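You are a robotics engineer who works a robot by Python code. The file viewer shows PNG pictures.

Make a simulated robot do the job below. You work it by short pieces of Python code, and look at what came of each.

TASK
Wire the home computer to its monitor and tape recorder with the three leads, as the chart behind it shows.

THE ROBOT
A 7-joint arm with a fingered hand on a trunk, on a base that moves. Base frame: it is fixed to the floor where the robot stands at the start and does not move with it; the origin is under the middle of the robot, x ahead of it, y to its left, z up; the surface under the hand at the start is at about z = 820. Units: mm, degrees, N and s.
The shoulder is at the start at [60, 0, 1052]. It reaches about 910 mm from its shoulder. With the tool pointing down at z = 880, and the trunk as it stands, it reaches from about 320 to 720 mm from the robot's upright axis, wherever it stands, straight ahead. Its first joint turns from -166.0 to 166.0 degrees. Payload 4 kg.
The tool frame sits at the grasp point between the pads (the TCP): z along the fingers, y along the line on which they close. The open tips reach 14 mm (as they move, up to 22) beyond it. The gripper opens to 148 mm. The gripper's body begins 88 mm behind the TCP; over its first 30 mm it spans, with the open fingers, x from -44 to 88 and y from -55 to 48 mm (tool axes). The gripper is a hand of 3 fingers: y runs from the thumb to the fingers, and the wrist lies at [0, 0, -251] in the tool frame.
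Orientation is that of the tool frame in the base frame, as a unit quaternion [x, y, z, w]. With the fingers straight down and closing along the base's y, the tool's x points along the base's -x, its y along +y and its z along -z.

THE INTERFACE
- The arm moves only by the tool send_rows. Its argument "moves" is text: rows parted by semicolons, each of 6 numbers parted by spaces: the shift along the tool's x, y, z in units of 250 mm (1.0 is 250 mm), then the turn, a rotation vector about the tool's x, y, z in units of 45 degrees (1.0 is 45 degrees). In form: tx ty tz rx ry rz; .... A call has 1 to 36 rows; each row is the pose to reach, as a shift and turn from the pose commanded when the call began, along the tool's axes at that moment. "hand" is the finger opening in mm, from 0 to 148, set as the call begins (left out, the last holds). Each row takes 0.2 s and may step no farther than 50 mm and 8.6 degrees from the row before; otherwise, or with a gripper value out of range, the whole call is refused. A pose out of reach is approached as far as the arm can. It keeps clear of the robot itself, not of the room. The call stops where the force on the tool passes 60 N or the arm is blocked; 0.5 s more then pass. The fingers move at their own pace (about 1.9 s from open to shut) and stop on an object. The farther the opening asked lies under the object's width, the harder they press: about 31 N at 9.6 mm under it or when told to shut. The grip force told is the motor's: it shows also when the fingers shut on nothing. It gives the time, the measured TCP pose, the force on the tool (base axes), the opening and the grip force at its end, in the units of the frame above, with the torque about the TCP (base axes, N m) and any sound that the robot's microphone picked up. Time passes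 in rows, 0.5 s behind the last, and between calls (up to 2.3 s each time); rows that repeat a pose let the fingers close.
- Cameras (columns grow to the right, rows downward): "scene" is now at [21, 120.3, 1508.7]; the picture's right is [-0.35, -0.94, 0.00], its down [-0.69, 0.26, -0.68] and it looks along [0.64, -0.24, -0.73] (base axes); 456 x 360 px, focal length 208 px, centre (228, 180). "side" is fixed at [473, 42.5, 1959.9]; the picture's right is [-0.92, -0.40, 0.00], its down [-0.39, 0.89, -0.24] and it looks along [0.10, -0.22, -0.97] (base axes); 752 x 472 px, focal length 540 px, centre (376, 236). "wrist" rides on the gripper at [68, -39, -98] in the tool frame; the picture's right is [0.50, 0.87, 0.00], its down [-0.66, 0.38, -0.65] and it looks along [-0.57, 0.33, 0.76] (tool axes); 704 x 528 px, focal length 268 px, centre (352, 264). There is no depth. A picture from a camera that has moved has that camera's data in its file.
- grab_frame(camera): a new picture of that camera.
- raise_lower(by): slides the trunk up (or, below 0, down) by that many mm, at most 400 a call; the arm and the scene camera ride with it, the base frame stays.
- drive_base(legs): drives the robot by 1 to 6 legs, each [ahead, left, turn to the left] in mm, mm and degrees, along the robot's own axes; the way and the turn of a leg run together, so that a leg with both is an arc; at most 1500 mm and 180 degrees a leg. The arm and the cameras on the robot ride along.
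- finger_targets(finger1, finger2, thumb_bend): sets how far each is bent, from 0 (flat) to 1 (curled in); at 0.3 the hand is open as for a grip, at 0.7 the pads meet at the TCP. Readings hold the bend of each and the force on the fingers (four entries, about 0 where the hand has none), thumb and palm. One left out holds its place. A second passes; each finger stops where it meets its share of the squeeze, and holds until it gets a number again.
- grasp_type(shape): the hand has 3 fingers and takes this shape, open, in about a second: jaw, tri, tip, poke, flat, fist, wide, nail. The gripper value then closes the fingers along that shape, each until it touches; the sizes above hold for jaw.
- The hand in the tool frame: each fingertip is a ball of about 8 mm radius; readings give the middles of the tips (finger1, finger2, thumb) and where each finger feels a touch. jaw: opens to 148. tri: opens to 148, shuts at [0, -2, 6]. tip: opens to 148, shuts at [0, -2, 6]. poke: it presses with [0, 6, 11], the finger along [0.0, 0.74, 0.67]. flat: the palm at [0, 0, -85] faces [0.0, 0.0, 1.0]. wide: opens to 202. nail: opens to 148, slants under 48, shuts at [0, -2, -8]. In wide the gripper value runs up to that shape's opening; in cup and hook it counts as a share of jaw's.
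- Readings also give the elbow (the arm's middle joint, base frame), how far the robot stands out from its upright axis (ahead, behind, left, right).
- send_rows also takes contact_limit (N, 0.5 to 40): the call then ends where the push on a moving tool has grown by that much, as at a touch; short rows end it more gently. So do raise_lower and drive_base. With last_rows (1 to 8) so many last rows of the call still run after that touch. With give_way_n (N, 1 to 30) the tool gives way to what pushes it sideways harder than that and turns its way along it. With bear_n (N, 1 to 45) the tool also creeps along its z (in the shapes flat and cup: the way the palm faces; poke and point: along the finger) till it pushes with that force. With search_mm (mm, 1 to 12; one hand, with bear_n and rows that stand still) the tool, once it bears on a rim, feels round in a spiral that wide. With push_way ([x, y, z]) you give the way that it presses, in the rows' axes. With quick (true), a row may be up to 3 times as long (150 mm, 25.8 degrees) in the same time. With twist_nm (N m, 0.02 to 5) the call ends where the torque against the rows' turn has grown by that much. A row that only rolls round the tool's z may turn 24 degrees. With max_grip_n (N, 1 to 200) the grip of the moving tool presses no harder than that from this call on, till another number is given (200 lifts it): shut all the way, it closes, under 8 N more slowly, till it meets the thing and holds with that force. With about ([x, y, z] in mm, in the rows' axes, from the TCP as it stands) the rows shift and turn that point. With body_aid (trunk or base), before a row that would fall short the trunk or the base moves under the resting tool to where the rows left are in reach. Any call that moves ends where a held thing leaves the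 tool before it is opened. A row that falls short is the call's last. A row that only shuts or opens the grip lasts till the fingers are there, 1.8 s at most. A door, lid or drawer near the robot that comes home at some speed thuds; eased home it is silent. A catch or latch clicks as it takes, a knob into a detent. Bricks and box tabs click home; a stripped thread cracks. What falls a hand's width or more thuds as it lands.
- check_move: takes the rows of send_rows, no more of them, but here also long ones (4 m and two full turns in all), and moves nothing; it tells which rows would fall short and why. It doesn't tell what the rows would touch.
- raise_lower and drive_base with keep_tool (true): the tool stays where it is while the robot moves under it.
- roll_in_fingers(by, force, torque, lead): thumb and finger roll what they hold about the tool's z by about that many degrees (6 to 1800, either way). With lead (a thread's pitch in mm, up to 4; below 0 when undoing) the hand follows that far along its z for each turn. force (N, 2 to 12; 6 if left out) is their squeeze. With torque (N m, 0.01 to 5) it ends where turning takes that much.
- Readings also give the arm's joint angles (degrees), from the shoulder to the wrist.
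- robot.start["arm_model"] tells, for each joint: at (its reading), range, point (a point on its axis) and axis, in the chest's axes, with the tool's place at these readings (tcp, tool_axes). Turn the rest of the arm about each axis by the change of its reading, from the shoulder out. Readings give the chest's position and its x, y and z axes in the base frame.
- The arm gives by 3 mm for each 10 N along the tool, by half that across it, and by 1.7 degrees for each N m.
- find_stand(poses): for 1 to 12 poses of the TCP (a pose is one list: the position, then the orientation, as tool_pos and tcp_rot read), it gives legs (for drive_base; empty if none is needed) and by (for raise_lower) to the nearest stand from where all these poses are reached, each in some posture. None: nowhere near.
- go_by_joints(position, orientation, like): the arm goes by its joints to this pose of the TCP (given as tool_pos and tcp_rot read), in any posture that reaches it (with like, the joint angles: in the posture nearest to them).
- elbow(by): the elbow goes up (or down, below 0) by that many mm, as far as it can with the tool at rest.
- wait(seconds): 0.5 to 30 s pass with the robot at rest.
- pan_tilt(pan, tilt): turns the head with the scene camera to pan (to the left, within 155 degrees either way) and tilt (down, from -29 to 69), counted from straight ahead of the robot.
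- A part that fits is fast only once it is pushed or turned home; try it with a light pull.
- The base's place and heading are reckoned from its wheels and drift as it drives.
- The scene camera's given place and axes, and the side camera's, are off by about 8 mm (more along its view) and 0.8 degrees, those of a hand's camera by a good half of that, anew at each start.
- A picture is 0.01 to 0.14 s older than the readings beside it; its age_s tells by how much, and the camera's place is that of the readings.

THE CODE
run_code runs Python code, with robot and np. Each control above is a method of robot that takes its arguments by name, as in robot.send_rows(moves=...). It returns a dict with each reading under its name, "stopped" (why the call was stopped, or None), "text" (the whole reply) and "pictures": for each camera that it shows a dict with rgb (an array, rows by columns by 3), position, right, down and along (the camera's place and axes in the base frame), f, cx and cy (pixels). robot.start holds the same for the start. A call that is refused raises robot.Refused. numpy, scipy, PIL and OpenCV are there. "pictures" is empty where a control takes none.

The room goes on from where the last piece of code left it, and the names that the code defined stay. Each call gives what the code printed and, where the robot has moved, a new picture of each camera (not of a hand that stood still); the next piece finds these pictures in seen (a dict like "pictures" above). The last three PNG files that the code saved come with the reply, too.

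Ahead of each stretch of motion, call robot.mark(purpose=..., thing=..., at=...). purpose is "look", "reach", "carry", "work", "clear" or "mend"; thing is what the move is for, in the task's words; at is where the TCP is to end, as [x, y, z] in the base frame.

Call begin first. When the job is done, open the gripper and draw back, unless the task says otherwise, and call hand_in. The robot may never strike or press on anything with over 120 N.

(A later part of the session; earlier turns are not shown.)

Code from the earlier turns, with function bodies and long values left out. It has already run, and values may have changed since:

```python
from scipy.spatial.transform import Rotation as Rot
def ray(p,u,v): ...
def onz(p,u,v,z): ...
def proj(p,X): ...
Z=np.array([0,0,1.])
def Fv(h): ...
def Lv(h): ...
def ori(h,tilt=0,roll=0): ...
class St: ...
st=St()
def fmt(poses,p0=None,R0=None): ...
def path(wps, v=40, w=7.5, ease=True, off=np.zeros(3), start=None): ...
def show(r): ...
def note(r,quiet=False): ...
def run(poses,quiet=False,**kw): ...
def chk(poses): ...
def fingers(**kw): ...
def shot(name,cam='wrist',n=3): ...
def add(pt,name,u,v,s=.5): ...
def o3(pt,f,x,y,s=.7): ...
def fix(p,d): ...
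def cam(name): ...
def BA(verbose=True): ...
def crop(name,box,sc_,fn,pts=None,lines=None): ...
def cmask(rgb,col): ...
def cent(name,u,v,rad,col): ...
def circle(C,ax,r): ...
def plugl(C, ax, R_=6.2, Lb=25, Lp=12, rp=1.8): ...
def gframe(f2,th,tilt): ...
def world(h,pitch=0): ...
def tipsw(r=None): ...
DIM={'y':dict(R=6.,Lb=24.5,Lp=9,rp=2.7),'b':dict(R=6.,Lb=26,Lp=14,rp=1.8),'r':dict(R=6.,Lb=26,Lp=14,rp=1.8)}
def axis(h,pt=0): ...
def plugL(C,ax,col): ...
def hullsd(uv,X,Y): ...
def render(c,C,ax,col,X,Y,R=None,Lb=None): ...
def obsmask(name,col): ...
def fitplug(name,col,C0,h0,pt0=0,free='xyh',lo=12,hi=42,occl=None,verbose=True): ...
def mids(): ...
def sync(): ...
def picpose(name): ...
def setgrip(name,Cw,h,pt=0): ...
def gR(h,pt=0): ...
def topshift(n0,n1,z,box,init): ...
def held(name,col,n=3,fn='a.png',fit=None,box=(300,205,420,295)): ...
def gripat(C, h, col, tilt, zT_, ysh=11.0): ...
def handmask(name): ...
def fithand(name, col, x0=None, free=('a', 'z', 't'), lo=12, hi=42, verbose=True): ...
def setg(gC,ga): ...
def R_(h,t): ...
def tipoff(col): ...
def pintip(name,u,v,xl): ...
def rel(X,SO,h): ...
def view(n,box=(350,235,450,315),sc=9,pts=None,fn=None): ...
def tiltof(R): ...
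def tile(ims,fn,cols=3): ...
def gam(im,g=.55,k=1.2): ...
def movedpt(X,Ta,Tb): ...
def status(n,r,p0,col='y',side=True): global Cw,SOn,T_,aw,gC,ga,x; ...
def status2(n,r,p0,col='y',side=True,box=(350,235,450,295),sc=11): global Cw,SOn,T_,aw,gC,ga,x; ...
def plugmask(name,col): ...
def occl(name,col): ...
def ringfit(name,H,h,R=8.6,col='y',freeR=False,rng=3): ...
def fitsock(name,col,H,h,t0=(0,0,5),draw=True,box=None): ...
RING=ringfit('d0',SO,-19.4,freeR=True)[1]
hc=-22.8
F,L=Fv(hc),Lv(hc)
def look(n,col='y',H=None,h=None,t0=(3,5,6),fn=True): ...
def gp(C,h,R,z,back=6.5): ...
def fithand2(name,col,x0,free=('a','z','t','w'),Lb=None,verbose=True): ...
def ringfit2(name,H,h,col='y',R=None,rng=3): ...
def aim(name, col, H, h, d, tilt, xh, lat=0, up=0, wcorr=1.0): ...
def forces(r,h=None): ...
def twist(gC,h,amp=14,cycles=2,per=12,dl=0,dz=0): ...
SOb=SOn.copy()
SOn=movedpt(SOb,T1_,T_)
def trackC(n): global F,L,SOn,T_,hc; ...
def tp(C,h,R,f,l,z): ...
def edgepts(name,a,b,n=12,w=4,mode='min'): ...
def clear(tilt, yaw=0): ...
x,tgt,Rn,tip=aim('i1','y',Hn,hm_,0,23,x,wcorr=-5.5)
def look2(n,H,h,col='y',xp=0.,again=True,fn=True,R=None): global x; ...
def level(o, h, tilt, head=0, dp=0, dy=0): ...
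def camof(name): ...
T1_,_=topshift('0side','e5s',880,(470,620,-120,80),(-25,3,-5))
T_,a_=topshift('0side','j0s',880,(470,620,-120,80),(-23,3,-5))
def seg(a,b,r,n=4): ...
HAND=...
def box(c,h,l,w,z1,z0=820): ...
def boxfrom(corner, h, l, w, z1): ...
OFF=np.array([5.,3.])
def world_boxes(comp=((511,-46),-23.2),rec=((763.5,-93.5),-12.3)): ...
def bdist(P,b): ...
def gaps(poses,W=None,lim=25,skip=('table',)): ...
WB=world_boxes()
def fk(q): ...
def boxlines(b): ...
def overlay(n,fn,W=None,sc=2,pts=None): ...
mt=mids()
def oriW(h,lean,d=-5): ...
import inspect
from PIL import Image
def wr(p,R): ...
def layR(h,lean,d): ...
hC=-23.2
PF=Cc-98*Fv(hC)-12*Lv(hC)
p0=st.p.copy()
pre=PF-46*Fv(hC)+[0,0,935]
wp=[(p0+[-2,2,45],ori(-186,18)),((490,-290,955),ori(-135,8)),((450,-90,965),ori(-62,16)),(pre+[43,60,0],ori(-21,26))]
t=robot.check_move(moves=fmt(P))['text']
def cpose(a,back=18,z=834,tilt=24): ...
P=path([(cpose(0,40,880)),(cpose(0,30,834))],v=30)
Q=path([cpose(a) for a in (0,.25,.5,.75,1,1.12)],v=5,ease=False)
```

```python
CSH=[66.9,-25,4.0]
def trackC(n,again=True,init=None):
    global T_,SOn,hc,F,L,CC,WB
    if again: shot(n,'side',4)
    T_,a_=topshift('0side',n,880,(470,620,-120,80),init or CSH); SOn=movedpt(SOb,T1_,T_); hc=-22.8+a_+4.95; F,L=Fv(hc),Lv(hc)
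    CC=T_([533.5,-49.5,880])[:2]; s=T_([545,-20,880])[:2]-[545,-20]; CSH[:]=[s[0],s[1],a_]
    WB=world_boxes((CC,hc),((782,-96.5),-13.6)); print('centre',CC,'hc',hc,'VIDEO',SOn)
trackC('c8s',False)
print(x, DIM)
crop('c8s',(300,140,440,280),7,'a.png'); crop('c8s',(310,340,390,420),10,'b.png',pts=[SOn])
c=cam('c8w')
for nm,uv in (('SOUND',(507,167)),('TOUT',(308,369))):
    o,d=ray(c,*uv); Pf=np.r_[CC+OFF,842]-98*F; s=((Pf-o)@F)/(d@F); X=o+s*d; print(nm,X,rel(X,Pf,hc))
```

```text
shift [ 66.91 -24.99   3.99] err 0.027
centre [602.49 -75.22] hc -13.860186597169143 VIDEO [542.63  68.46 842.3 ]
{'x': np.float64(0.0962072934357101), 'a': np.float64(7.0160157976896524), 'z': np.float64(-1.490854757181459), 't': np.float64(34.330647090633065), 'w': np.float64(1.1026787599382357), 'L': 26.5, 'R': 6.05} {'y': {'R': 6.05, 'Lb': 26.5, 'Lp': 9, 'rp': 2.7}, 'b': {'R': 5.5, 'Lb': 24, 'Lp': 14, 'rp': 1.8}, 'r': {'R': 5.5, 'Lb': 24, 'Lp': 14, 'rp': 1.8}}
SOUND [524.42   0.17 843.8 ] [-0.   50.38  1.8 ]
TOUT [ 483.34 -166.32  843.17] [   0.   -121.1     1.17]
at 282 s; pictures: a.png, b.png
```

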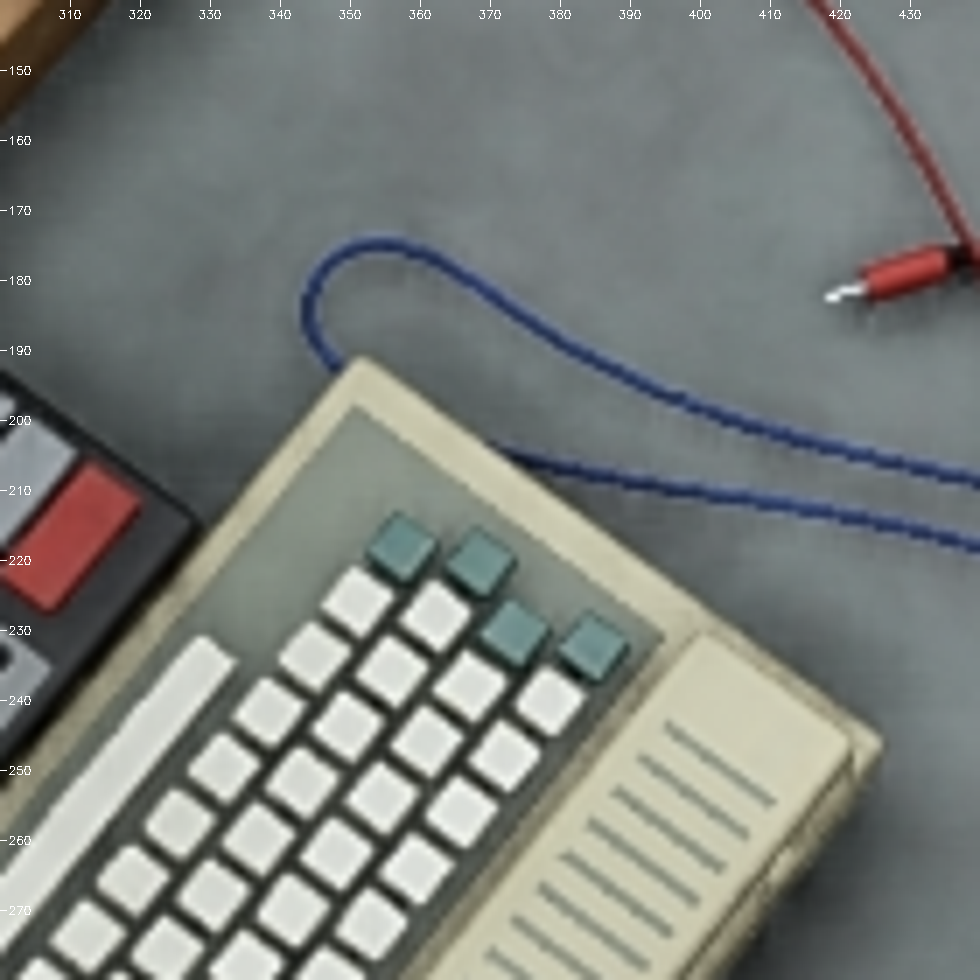

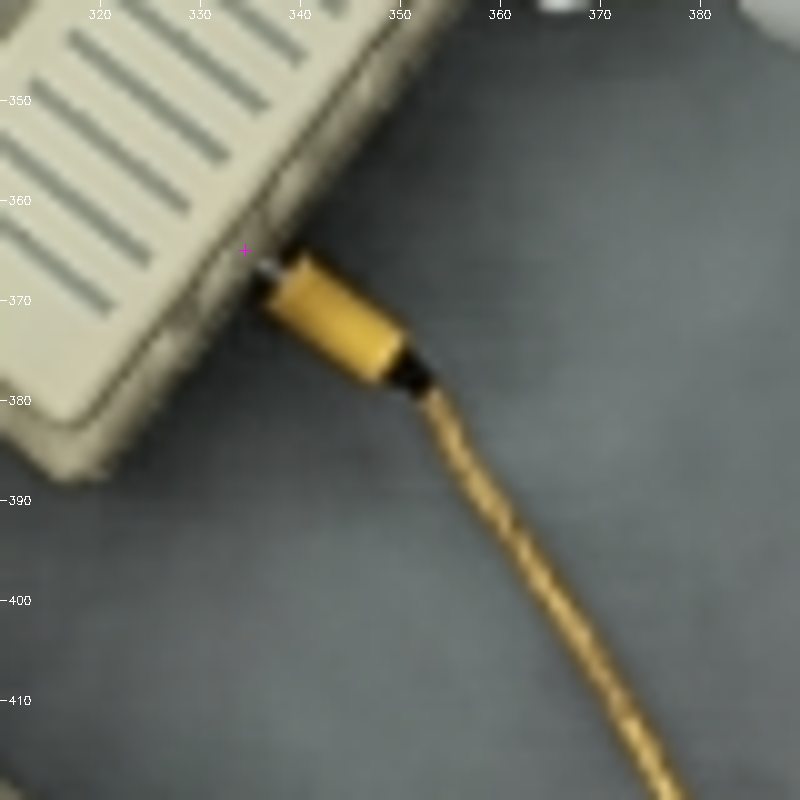

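```python
Hy=SOn+np.r_[OFF,0]+4*L; Cy=Hy-19*F
R=ori(hc,27); pg=gp(Cy,hc,R,874,back=6)
wp=[(st.p-9*F+[0,0,14],ori(hc,24)),(pg-50*L-3*F,ori(hc,26)),(pg,R)]
P=path(wp,v=32); print(len(P),gaps(P[1:],skip=()))
robot.mark(purpose='reach',thing='yellow plug',at=[float(v) for v in pg])
run(P,hand=17,max_grip_n=30)
fingers(thumb_bend=1.0)
if st.r['bend'][2]<.97: fingers(thumb_bend=1.0)
shot('c9w','wrist',4); shot('c9s','side',2)
view('c9w',(300,130,460,300),6,pts=[Hy,Cy],fn='a.png')
```

```text
8 {('f1', 'comp'): (8.0, 6), ('f1', 'comprear'): (3.6, 6), ('f2', 'comp'): (8.0, 6), ('f2', 'comprear'): (3.6, 6), ('th', 'comp'): (18.5, 6), ('th', 'comprear'): (15.0, 6), ('cam', 'monfront'): (19.8, 6)}
t 284.4 stopped: None | pos [528.4, 79.2, 863.1] F [-1.0, 0.9, -1.1] T [-0.02, 0.0, -0.02] 
  bend [0.71, 0.71, 0.59] ff [0.2, 0.1, 0.2, 0.0, 0.0, 0.1] tips [[14.2, 8.1, -7.7], [-14.5, 8.1, -8.2], [-0.1, -16.0, -8.1]] w 17.0 gf 0.0 
  q [-56.9, 36.8, -35.2, 109.7, 5.0, 19.6, 41.4] elbow [178.2, 67.4, 1304.5] chest [-22.5, -110.7, 1050.5]
  >> joints allow a turn about the tool's z of: [180.0, -270.0]
  meas-cmd [ 7.52 -2.06 -0.01] [ 0.3   0.5  -0.71]
t 285.3 stopped: None | pos [528.4, 79.2, 862.9] F [-0.6, 0.1, 0.8] T [-0.01, -0.02, 0.02] 
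  bend [0.71, 0.71, 0.93] ff [0.6, 0.1, 0.0, 0.0, 0.0, 0.1] tips [[14.2, 8.1, -7.7], [-14.5, 8.1, -8.2], [-0.4, 22.3, -31.7]] w 16.5 gf 0.2 
  q [-57.6, 36.9, -35.7, 110.1, 4.9, 19.0, 41.7] elbow [174.6, 71.6, 1301.3] chest [-22.5, -110.7, 1050.5]
  >> mean force: [-0.56, 0.19, -0.03]
  >> touch: [[32.5, 27.1, -9.7], -, -]
t 286.4 stopped: None | pos [528.4, 79.2, 862.9] F [-0.1, 0.2, -0.3] T [-0.02, 0.01, 0.0] 
  bend [0.71, 0.71, 1.0] ff [0.6, 0.1, 0.0, 0.0, 0.0, 0.0] tips [[14.2, 8.1, -7.7], [-14.5, 8.1, -8.2], [0.1, 27.3, -39.6]] w 25.0 gf 0.5 
  q [-57.6, 36.9, -35.7, 110.1, 4.9, 18.9, 41.7] elbow [174.6, 71.6, 1301.3] chest [-22.5, -110.7, 1050.5]
  >> mean force: [-0.66, 0.31, -0.02]
  >> touch: [[32.2, 27.3, -10.0], -, -]
at 286 s; pictures: scene, wrist, side, a.png
```

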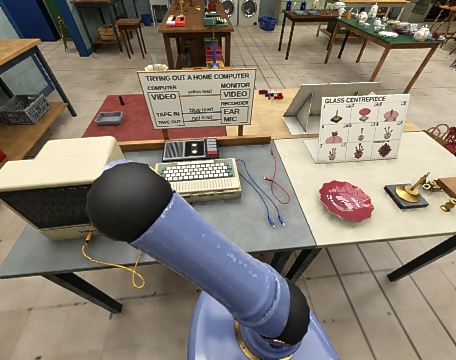

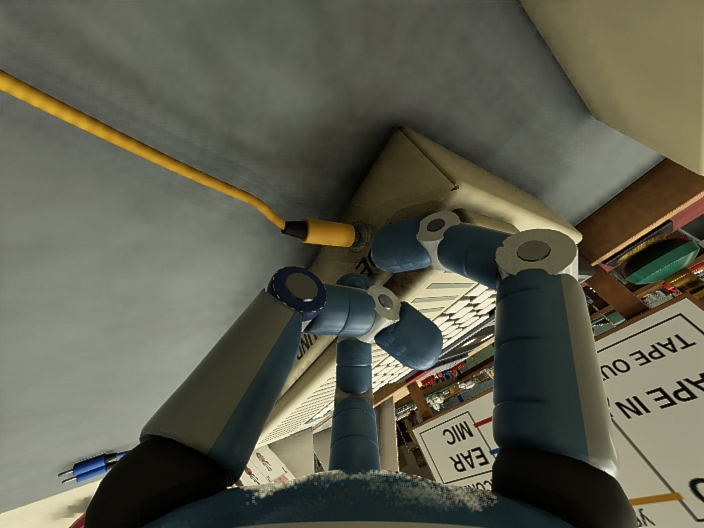

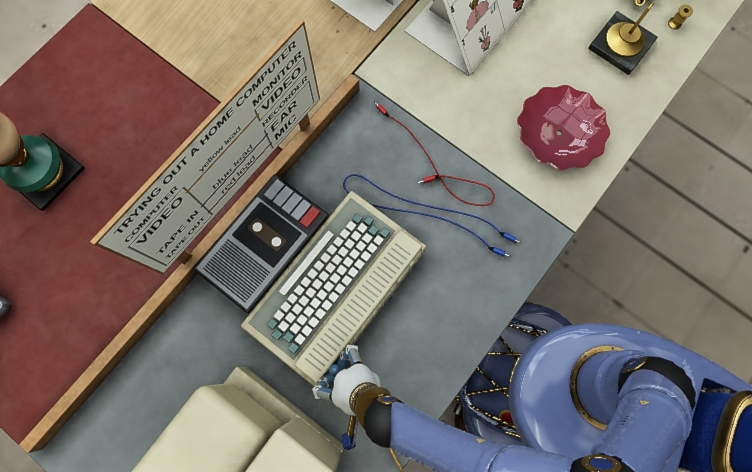

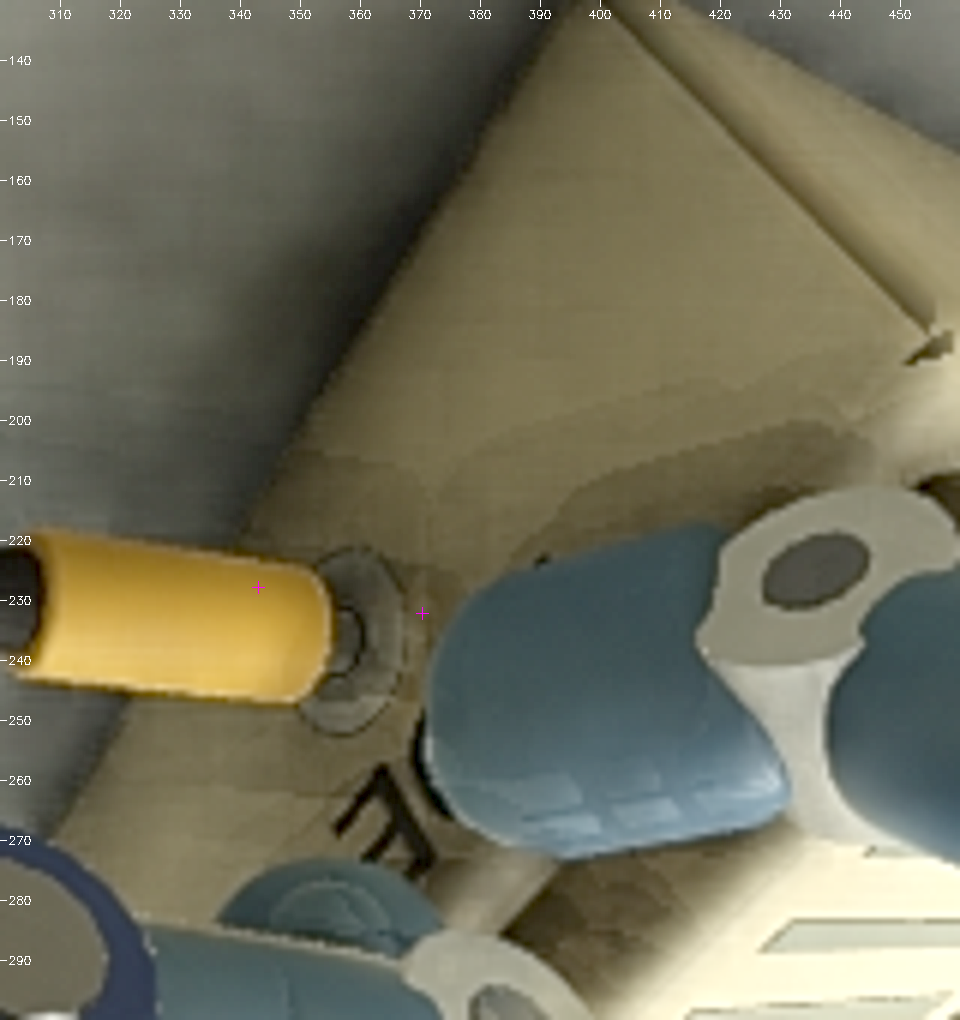

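```python
sync()
c=cam('c9w'); H0=onz(c,357.5,236.5,842.3); print(H0,rel(H0,Hy,hc))
Hn,Rr,q=ringfit('c9w',H0,hc,RING,'y',freeR=True); print(Hn,Rr,q)
Hn,Rr,q=ringfit('c9w',H0,hc,RING,'y'); print(Hn,Rr,q)
t,Cc_,ax_,im=fitsock('c9w','y',Hn,hc); Image.fromarray(im).save('a.png'); print(Cc_)
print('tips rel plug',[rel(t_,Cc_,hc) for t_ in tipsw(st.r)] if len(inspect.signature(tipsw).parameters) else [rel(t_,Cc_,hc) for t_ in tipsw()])
print(Cc_-st.p, st.R.T@(Cc_-st.p))
print(onz(c,400,127,820), rel(onz(c,400,127,820),Hn,hc), rel(onz(c,310,268,820),Hn,hc))
```

```text
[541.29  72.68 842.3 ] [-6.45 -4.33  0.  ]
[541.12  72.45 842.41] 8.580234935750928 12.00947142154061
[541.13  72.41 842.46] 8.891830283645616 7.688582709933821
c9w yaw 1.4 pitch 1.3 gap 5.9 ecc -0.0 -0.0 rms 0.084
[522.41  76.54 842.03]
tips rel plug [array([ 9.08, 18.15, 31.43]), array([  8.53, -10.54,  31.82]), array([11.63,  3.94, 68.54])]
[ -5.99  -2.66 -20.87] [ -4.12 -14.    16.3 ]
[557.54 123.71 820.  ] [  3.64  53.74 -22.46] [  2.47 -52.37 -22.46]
at 286 s; pictures: a.png
```

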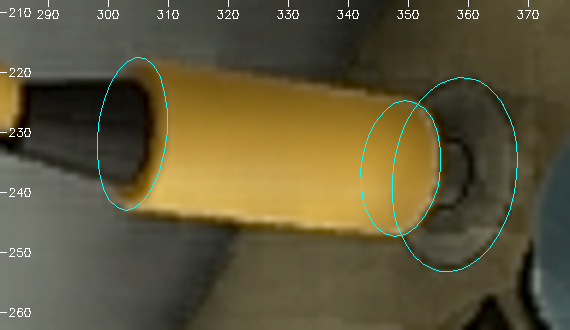

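```python
Hy=Hn.copy(); Cy=Cc_.copy(); mt=np.mean(np.array(st.r['fingertips'])[:2],0); print(mt)
R=ori(hc+.5,27); p1=gp(Cy,hc,R,859,back=4.5)
P=path([(gp(Cy,hc,R,871,back=2),R),(p1,R)],v=10,ease=False)
run(P)
shot('c10w','wrist',4)
Hn,Rr,q=ringfit('c10w',Hy,hc,RING,'y'); print(Hn,q)
t,Cc_,ax_,im=fitsock('c10w','y',Hn,hc); Image.fromarray(im).save('a.png'); print(Cc_)
print('tips rel plug',[rel(t_,Cc_,hc) for t_ in tipsw(st.r)])
```

```text
[-0.15  8.1  -7.95]
t 287.4 stopped: None | pos [514.7, 78.7, 849.4] F [0.0, 0.5, -0.8] T [0.0, 0.0, 0.01] 
  bend [0.71, 0.71, 1.0] ff [0.1, 0.0, 0.0, 0.0, 0.1, 0.1] tips [[14.2, 8.1, -7.7], [-14.5, 8.1, -8.2], [0.1, 27.3, -39.6]] w 25.0 gf 0.0 
  q [-58.3, 36.9, -35.1, 113.5, 4.8, 15.2, 41.6] elbow [175.9, 69.2, 1301.5] chest [-22.5, -110.7, 1050.5]
  >> joints allow a turn about the tool's z of: [180.0, -270.0]
  meas-cmd [0.13 0.11 1.16] [-0.01 -0.    0.16]
[539.95  69.64 844.57] 0.5383853049268327
c10w yaw 4.7 pitch 6.1 gap 3.9 ecc 2.7 -0.1 rms 0.336
[523.74  74.95 842.65]
tips rel plug [array([-6.12, 15.72, 17.29]), array([ -6.01, -12.98,  17.74]), array([-3.33,  1.66, 54.43])]
at 287 s; pictures: scene, wrist, side, a.png
```

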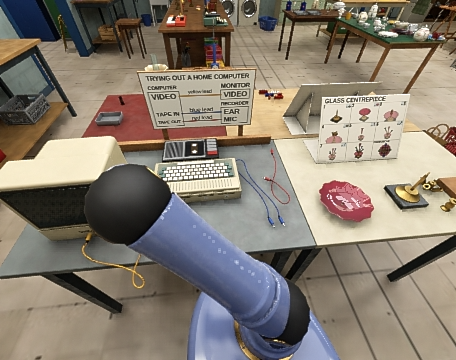

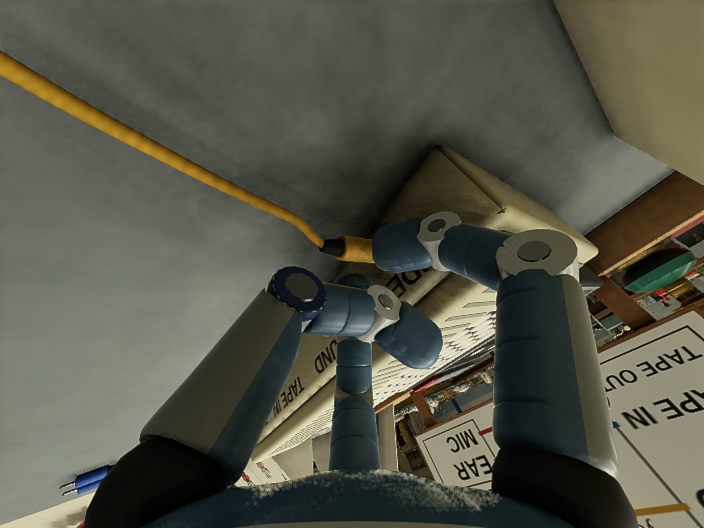

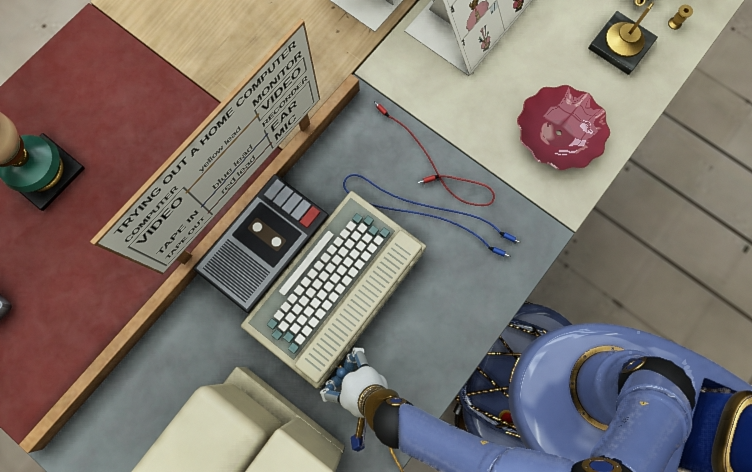

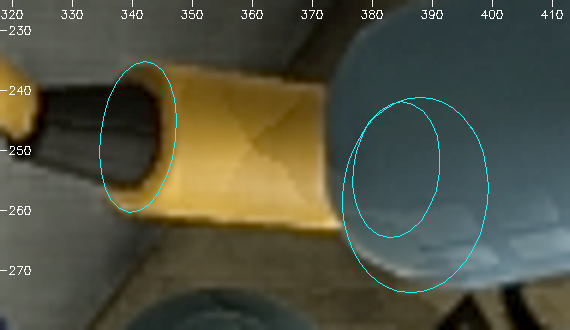

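```python
ax0=axis(hc+1.4,1.3); rear=Cy-13.25*ax0
print(proj(cam('c10w'),rear))
C2,_,_=fitplug('c10w','y',Cy,hc+1.4,1.3,free='xy'); print(rel(C2,Cy,hc))
print('tips rel plug',[rel(t_,C2,hc) for t_ in tipsw(st.r)])
im=gam(crop('c10w',(320,225,415,280),9,None,lines=plugL(C2,ax0,'y')[:2]),.7,1.1); Image.fromarray(im).save('a.png')
c=dict(cam('c10w')); c['position']=c['position']-[0,0,12.5]; print(proj(c,C2-13.25*ax0))
```

```text
[340.13 245.23]
c10w {'x': 522.53, 'y': 74.59, 'z': 842.03, 'h': -12.46, 'p': 1.3, 'R': 6.05, 'L': 26.5} rms 0.227
[ 0.58 -1.86  0.  ]
tips rel plug [array([-5.03, 16.36, 17.91]), array([ -4.93, -12.34,  18.36]), array([-2.25,  2.29, 55.05])]
[349.41 268.13]
at 287 s; pictures: a.png
```

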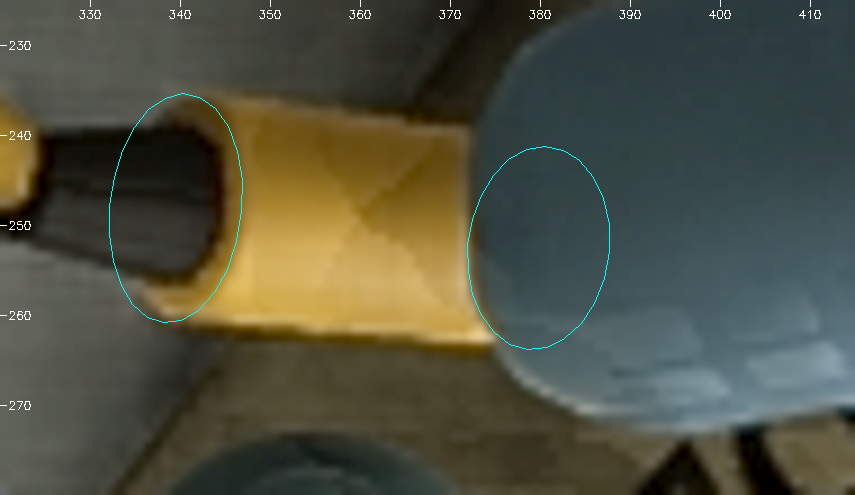

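```python
R=st.R.copy(); p2=st.p-1.0*L-12*Z
run(path([(p2,R)],v=5,ease=False),max_grip_n=3)
shot('c11w','wrist',3)
im=gam(crop('c11w',(325,235,420,295),9,None),.7,1.1); Image.fromarray(im).save('a.png')
C3,_,_=fitplug('c11w','y',C2,hc+1.4,1.3,free='xy'); print(rel(C3,Cy,hc), proj(cam('c11w'),C3-13.25*ax0))
print('tips rel plug',[rel(t_,C3,hc) for t_ in tipsw(st.r)])
```

```text
t 288.4 stopped: None | pos [513.7, 77.7, 837.5] F [-0.3, -0.1, 0.0] T [0.02, 0.0, 0.02] 
  bend [0.71, 0.71, 1.0] ff [0.0, 0.1, 0.1, 0.0, 0.0, 0.0] tips [[14.2, 8.1, -7.7], [-14.5, 8.1, -8.2], [-0.2, 26.6, -40.6]] w 24.1 gf 0.1 
  q [-57.4, 38.4, -34.1, 113.7, 5.3, 13.6, 41.6] elbow [179.3, 76.9, 1298.6] chest [-22.5, -110.7, 1050.5]
  >> joints allow a turn about the tool's z of: [180.0, -280.0]
  meas-cmd [-0.63  0.08  1.26] [-0.01 -0.    0.16]
c11w {'x': 522.93, 'y': 73.79, 'z': 842.03, 'h': -12.46, 'p': 1.3, 'R': 6.05, 'L': 26.5} rms 0.233
[ 1.16 -2.54  0.  ] [351.86 268.11]
tips rel plug [array([-6.34, 15.82,  6.01]), array([ -6.23, -12.88,   6.46]), array([-4.63,  1.45, 43.73])]
at 288 s; pictures: scene, wrist, side, a.png
```

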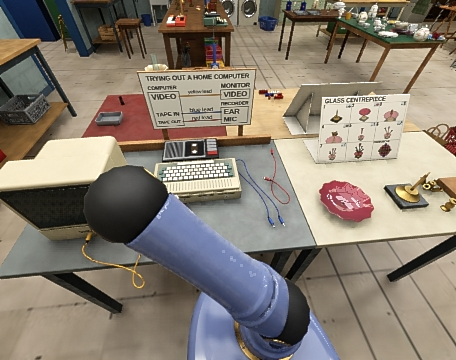

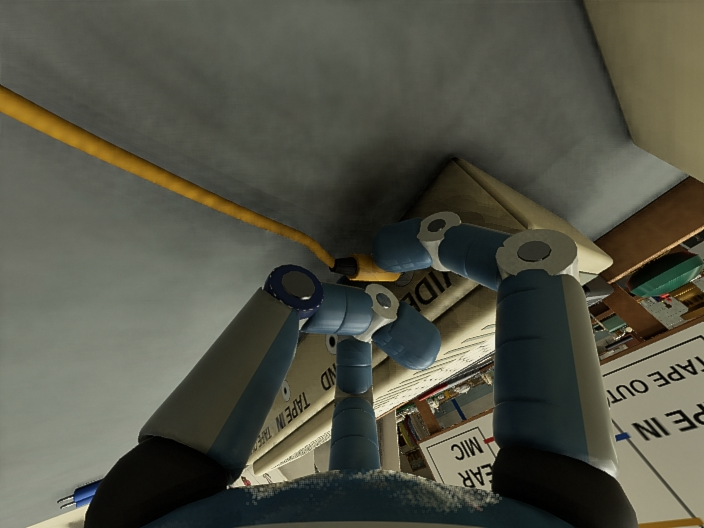

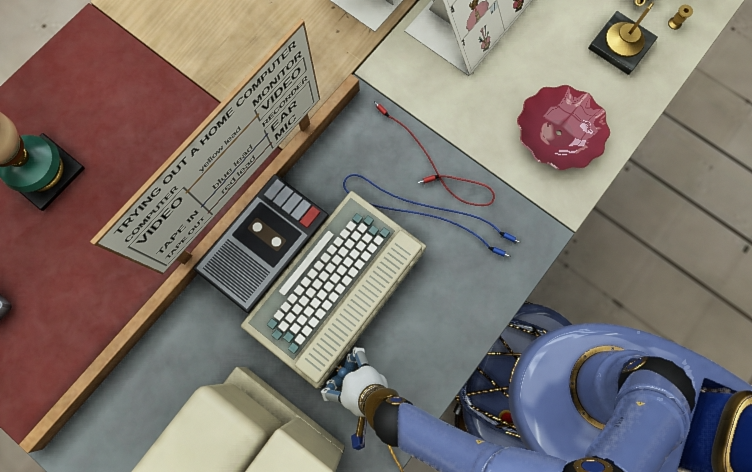

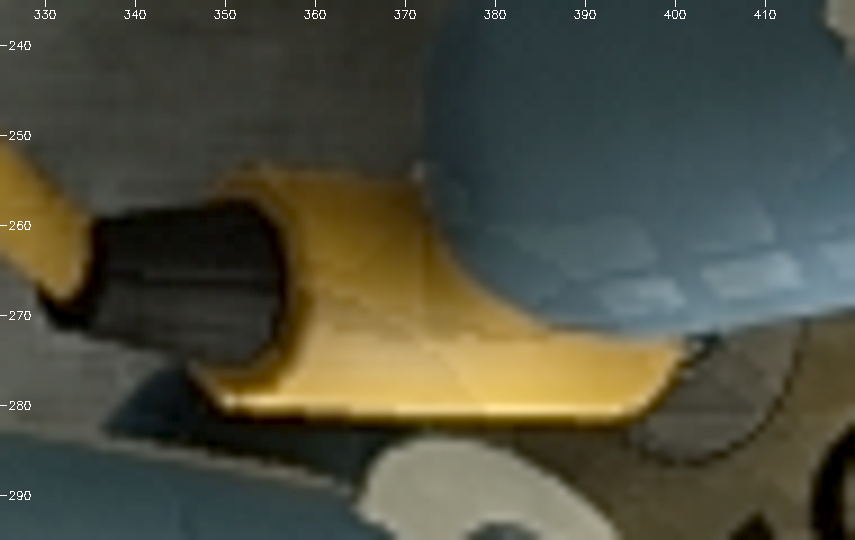

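```python
robot.mark(purpose='work',thing='yellow plug',at=[float(v) for v in st.p+8*F])
fingers(finger1=1.0,finger2=1.0)
shot('c12w','wrist',3)
im=gam(crop('c12w',(325,235,420,295),9,None),.7,1.1); Image.fromarray(im).save('a.png')
```

```text
t 290.0 stopped: None | pos [513.7, 77.4, 837.0] F [0.5, 0.3, 0.7] T [-0.02, 0.0, 0.01] 
  bend [0.72, 0.72, 0.99] ff [1.3, 1.4, 0.0, 0.0, 0.0, 0.0] tips [[12.8, 7.0, -9.4], [-13.8, 7.0, -9.3], [0.1, 26.3, -41.4]] w 24.2 gf 1.6 
  q [-57.6, 38.3, -34.1, 113.8, 5.3, 13.6, 41.6] elbow [179.4, 76.9, 1295.9] chest [-22.4, -110.7, 1050.5]
  >> mean force: [0.58, -0.15, 0.06]
  >> touch: [[5.3, 7.9, -3.4], [-5.7, 8.0, -2.2], -]
at 290 s; pictures: scene, wrist, side, a.png
```

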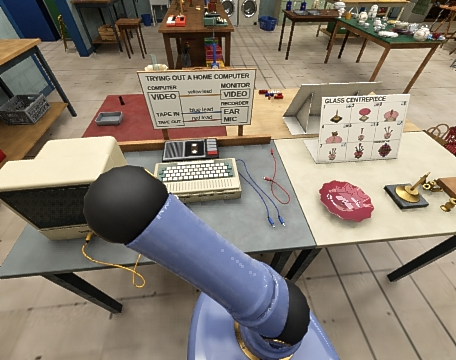

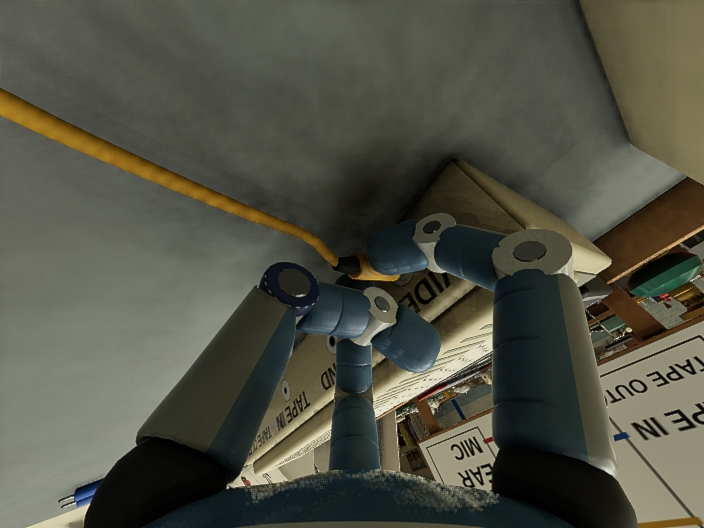

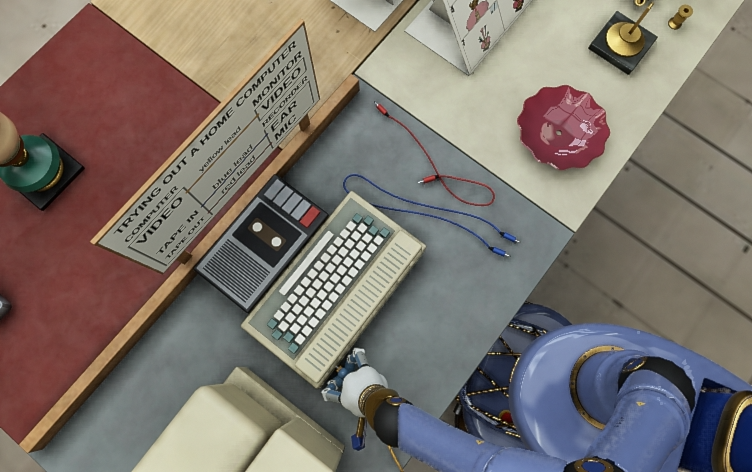

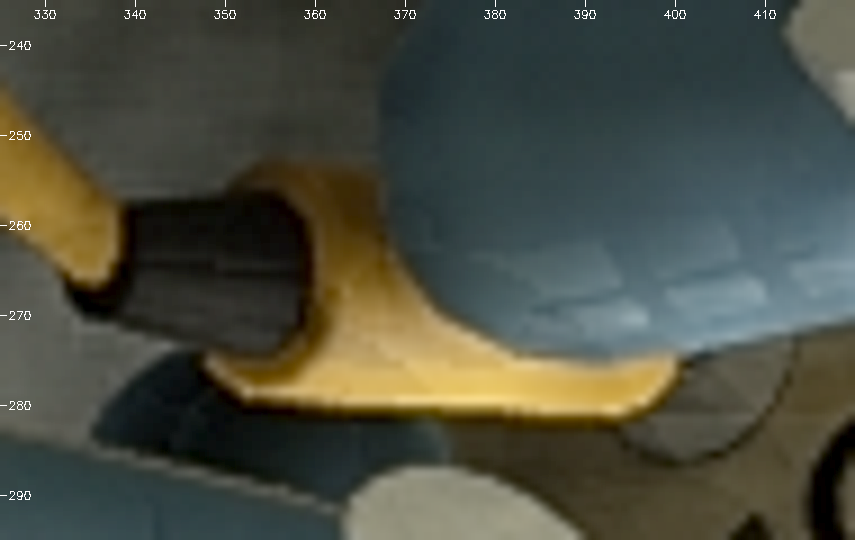

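```python
R=st.R.copy(); p=st.p.copy()
run([(p+2*F,R),(p+3*F,R),(p+3*F,R),(p+3*F,R)],max_grip_n=9); forces(st.r,hc)
p=st.p.copy()
run([(p+2.5*F,R),(p+4*F,R),(p+4*F,R),(p+4*F,R)],max_grip_n=30); forces(st.r,hc)
shot('c13w','wrist',4)
im=gam(crop('c13w',(315,235,420,295),9,None),.7,1.1); Image.fromarray(im).save('a.png')
```

```text
t 290.9 stopped: None | pos [515.6, 76.8, 836.8] F [0.4, 0.2, -0.2] T [0.0, -0.01, 0.02] 
  bend [0.72, 0.72, 1.0] ff [1.7, 1.5, 0.1, 0.0, 0.1, 0.0] tips [[13.2, 6.3, -9.8], [-12.8, 6.1, -9.6], [0.4, 27.3, -44.0]] w 26.9 gf 1.8 
  q [-57.2, 38.5, -33.9, 113.4, 5.3, 13.7, 41.5] elbow [179.8, 74.9, 1295.3] chest [-22.5, -110.7, 1050.5]
  >> mean force: [-0.98, 0.55, 0.19]
  >> touch: [[5.9, 7.4, -2.9], [-5.8, 7.2, -2.7], -]
  >> joints allow a turn about the tool's z of: [180.0, -280.0]
  meas-cmd [-1.64 -0.1   0.56] [ 0.15 -0.02  0.2 ]
 F [ 0.34  0.29 -0.2 ] mean [-1.08  0.3   0.19]
t 291.8 stopped: None | pos [519.3, 76.5, 837.2] F [-0.8, -0.5, -0.4] T [-0.06, -0.01, 0.04] 
  bend [0.72, 0.72, 1.0] ff [1.7, 1.6, 0.1, 0.1, 0.1, 0.1] tips [[13.2, 6.3, -9.8], [-12.8, 6.1, -9.6], [0.1, 27.5, -40.2]] w 24.6 gf 1.5 
  q [-56.4, 38.6, -33.6, 112.8, 5.3, 13.9, 41.1] elbow [184.2, 76.5, 1294.6] chest [-22.5, -110.7, 1050.5]
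  >> mean force: [-1.1, 0.16, 0.17]
  >> touch: [[5.9, 6.7, -2.8], [-6.8, 7.3, -2.6], -]
  >> joints allow a turn about the tool's z of: [180.0, -280.0]
  meas-cmd [-1.83  0.55  0.96] [-0.01 -0.    0.16]
 F [-0.66 -0.68 -0.4 ] mean [-1.11 -0.11  0.17]
at 292 s; pictures: scene, wrist, side, a.png
```

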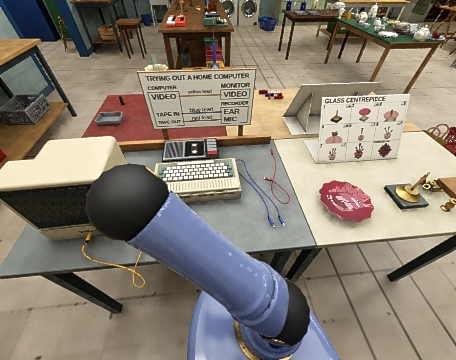

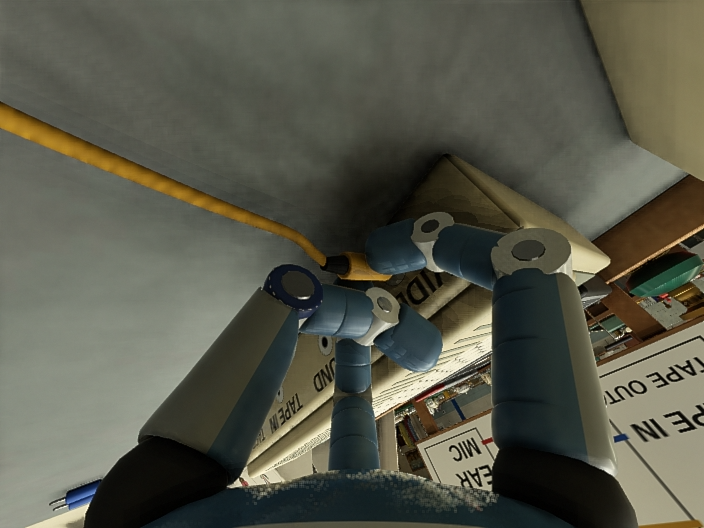

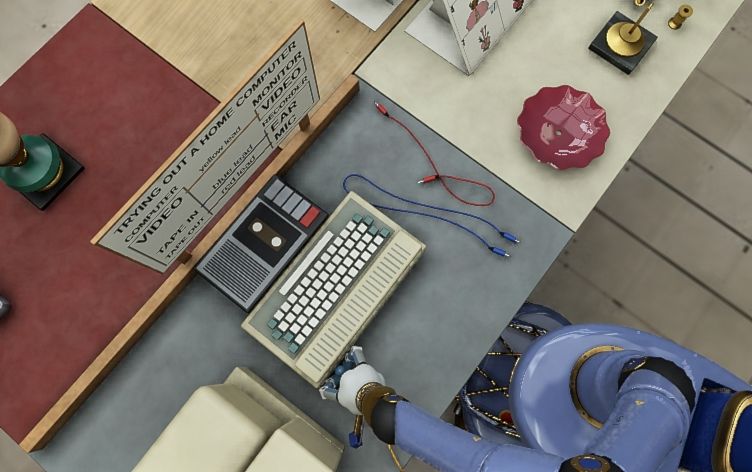

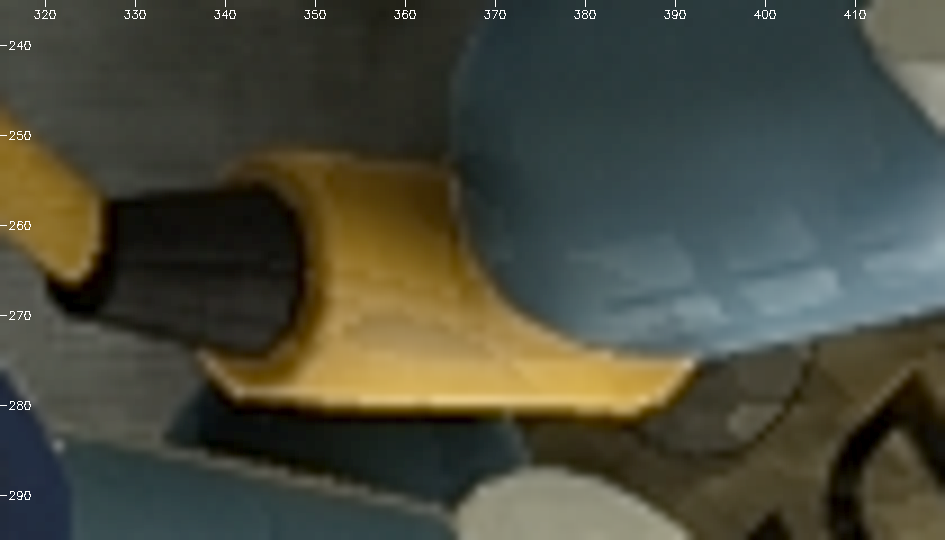

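```python
R=st.R.copy(); p=st.p.copy()
run([(p-4*F,R),(p-7.5*F,R),(p-7.5*F,R)],max_grip_n=13); forces(st.r,hc)
fingers(finger1=1.0,finger2=1.0); forces(st.r,hc)
shot('c14w','wrist',4)
im=gam(crop('c14w',(315,235,420,295),9,None),.7,1.1); Image.fromarray(im).save('a.png')
```

```text
t 292.6 stopped: None | pos [512.5, 75.8, 837.8] F [0.6, -0.4, -0.4] T [0.03, 0.01, 0.01] 
  bend [0.72, 0.72, 1.0] ff [1.5, 1.5, 0.0, 0.0, 0.0, 0.0] tips [[13.2, 7.0, -8.6], [-13.8, 7.5, -8.8], [0.2, 27.2, -42.6]] w 25.7 gf 1.6 
  q [-57.6, 38.2, -34.2, 114.0, 5.2, 13.5, 41.6] elbow [181.5, 76.6, 1296.5] chest [-22.3, -110.8, 1050.5]
  >> touch: [[6.6, 7.9, -3.0], [-6.0, 8.1, -3.1], -]
  >> joints allow a turn about the tool's z of: [180.0, -280.0]
  meas-cmd [-1.34 -1.94  1.56] [ 0.15 -0.02  0.2 ]
 F [ 0.68 -0.24 -0.4 ] mean [0. 0. 0.]
t 293.5 stopped: None | pos [512.2, 76.1, 837.7] F [-0.1, -0.4, -0.5] T [0.01, 0.01, 0.03] 
  bend [0.72, 0.72, 1.0] ff [2.7, 2.7, 0.1, 0.0, 0.1, 0.1] tips [[11.3, 5.7, -6.9], [-12.3, 6.6, -7.1], [0.2, 27.2, -42.6]] w 28.1 gf 2.7 
  q [-57.7, 38.2, -34.2, 114.0, 5.3, 13.5, 41.7] elbow [181.5, 76.6, 1296.5] chest [-22.5, -110.8, 1050.5]
  >> mean force: [0.22, 0.03, 0.0]
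  >> touch: [[5.6, 7.5, 0.6], [-6.1, 6.6, -0.2], -]
 F [-0.   -0.41 -0.5 ] mean [0.21 0.08 0.  ]
at 294 s; pictures: scene, wrist, side, a.png
```

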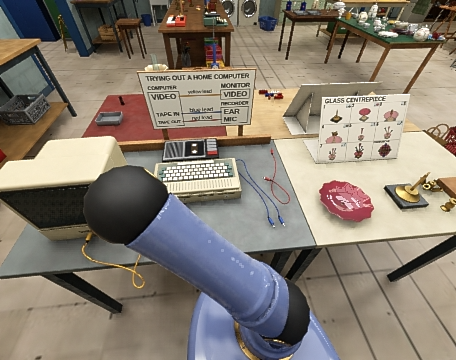

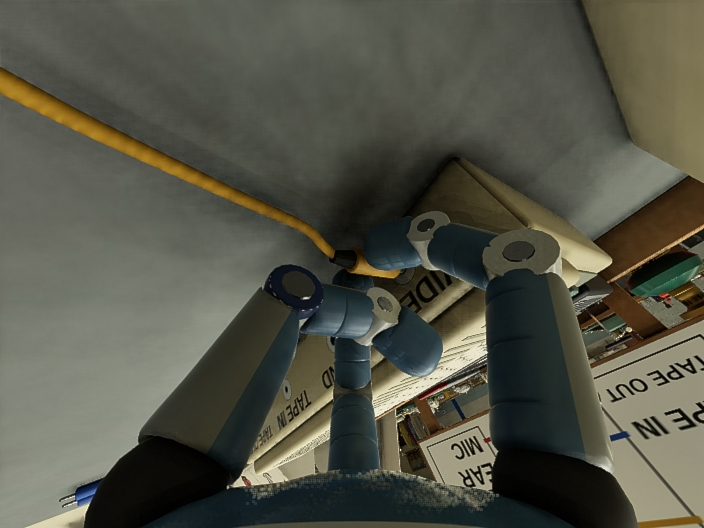

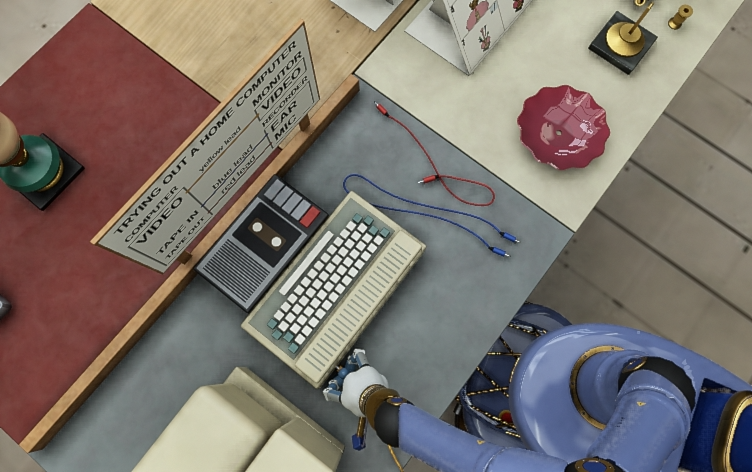

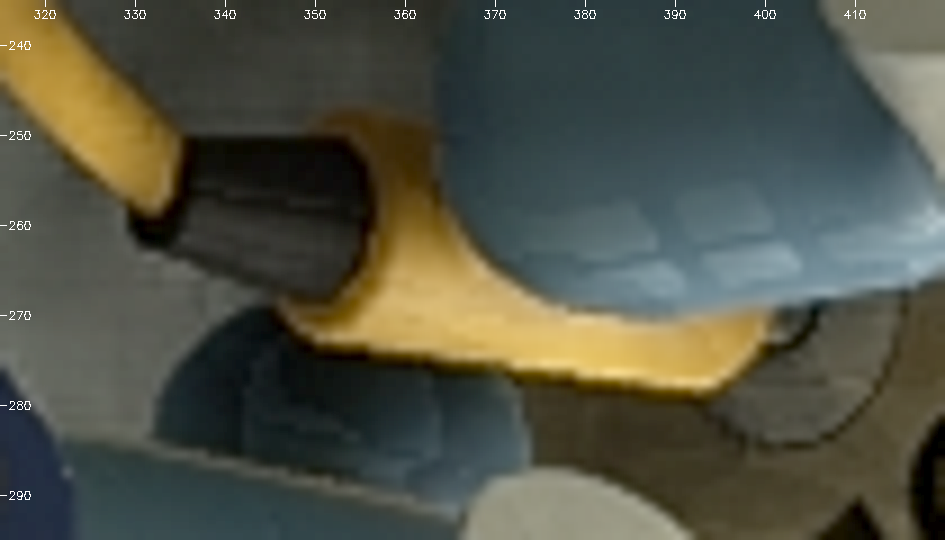

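```python
for n in ('c11w','c12w','c13w','c14w'):
    Hn,Rr,q=ringfit(n,Hy,hc,RING,'y',rng=4); print(n,Hn,rel(Hn,Hy,hc),q)
    t,Cc_,ax_,im=fitsock(n,'y',Hn,hc); 
    pp,RR=picpose(n); print('  in hand',RR.T@(Cc_-pp))
    Image.fromarray(im).save(n+'.png')
```

```text
c11w [540.76  71.71 842.93] [-0.2  -0.77  0.47] 5.627094474251331
c11w yaw 1.2 pitch 1.1 gap 5.8 ecc -0.5 0.1 rms 0.158
  in hand [ 0.32 10.82 -1.84]
c12w [540.62  71.94 842.4 ] [-0.38 -0.57 -0.06] 5.650065273370139
c12w yaw 0.0 pitch 1.4 gap 4.8 ecc -0.5 0.1 rms 0.201
  in hand [-0.34 12.17 -0.07]
c13w [540.76  71.44 843.34] [-0.13 -1.03  0.88] 6.924949183500136
c13w yaw -0.9 pitch -0.0 gap 5.8 ecc -0.2 0.3 rms 0.195
  in hand [ 0.41  6.21 -3.68]
c14w [540.83  71.49 843.35] [-0.08 -0.97  0.89] 6.507339266317061
c14w yaw 1.2 pitch 6.6 gap 5.7 ecc -0.2 -0.0 rms 0.161
  in hand [ 0.52 10.91  1.61]
at 294 s; pictures: c12w.png, c13w.png, c14w.png
```

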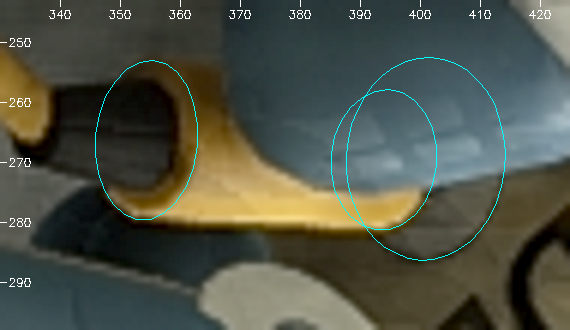

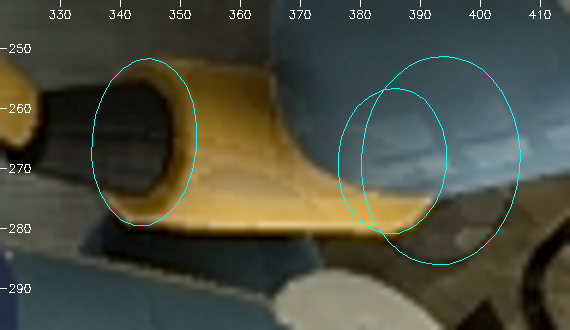

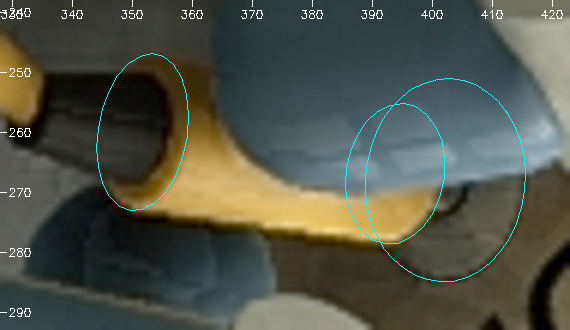

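```python
R=st.R.copy(); p=st.p.copy()
run([(p+1.5*F+1.2*Z,R),(p+3*F+2.2*Z,R),(p+3*F+2.2*Z,R)],max_grip_n=21); forces(st.r,hc)
fingers(finger1=1.0,finger2=1.0); forces(st.r,hc)
def sock(n,H,h,col):
    shot(n,'wrist',4); Hn,Rr,q=ringfit(n,H,h,RING,col,rng=3); t,Cc_,ax_,im=fitsock(n,col,Hn,h); pp,RR=picpose(n); print('  ring',rel(Hn,H,h),'q %.1f'%q,'in hand',RR.T@(Cc_-pp),'face ahead of TCP %.1f'%((Hn-pp)@Fv(h))); Image.fromarray(im).save(n+'.png'); return t,Hn,Cc_,ax_
o=sock('c15w',Hy,hc,'y')
```

```text
t 294.3 stopped: None | pos [514.1, 76.7, 839.6] F [-0.9, 1.0, -0.4] T [-0.01, -0.03, 0.0] 
  bend [0.72, 0.72, 1.0] ff [2.7, 2.7, 0.1, 0.1, 0.0, 0.1] tips [[12.2, 5.1, -6.7], [-12.5, 4.8, -7.5], [0.1, 27.8, -40.4]] w 27.7 gf 2.7 
  q [-57.4, 38.1, -34.2, 113.7, 5.2, 13.9, 41.5] elbow [177.2, 74.6, 1296.2] chest [-22.5, -110.7, 1050.5]
  >> touch: [[5.7, 4.7, -0.1], [-5.4, 6.4, 0.0], -]
  >> joints allow a turn about the tool's z of: [180.0, -280.0]
  meas-cmd [-2.66 -0.32  1.16] [ 0.15 -0.02  0.2 ]
 F [-1.11  0.76 -0.4 ] mean [0. 0. 0.]
t 295.3 stopped: None | pos [515.5, 76.6, 840.0] F [-1.0, 1.7, 1.2] T [0.02, -0.01, -0.01] 
  bend [0.72, 0.72, 1.0] ff [5.6, 5.9, 0.0, 0.0, 0.0, 0.0] tips [[11.9, 3.2, -4.0], [-11.5, 3.4, -3.9], [0.1, 27.8, -40.4]] w 29.9 gf 5.0 
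  q [-57.4, 38.0, -34.2, 113.6, 5.2, 13.9, 41.4] elbow [177.2, 74.6, 1296.2] chest [-22.7, -110.8, 1050.5]
  >> mean force: [-1.3, 0.16, 0.52]
  >> touch: [[6.6, 3.6, 2.0], [-5.1, 4.6, 1.9], -]
 F [-1.38  1.41  1.2 ] mean [-1.3  -0.16  0.52]
c15w yaw 2.0 pitch 10.5 gap 5.1 ecc -0.2 0.1 rms 0.186
  ring [ 0.15 -0.76  1.02] q 7.4 in hand [0.3  8.1  4.51] face ahead of TCP 27.3
at 295 s; pictures: scene, wrist, side, c15w.png
```

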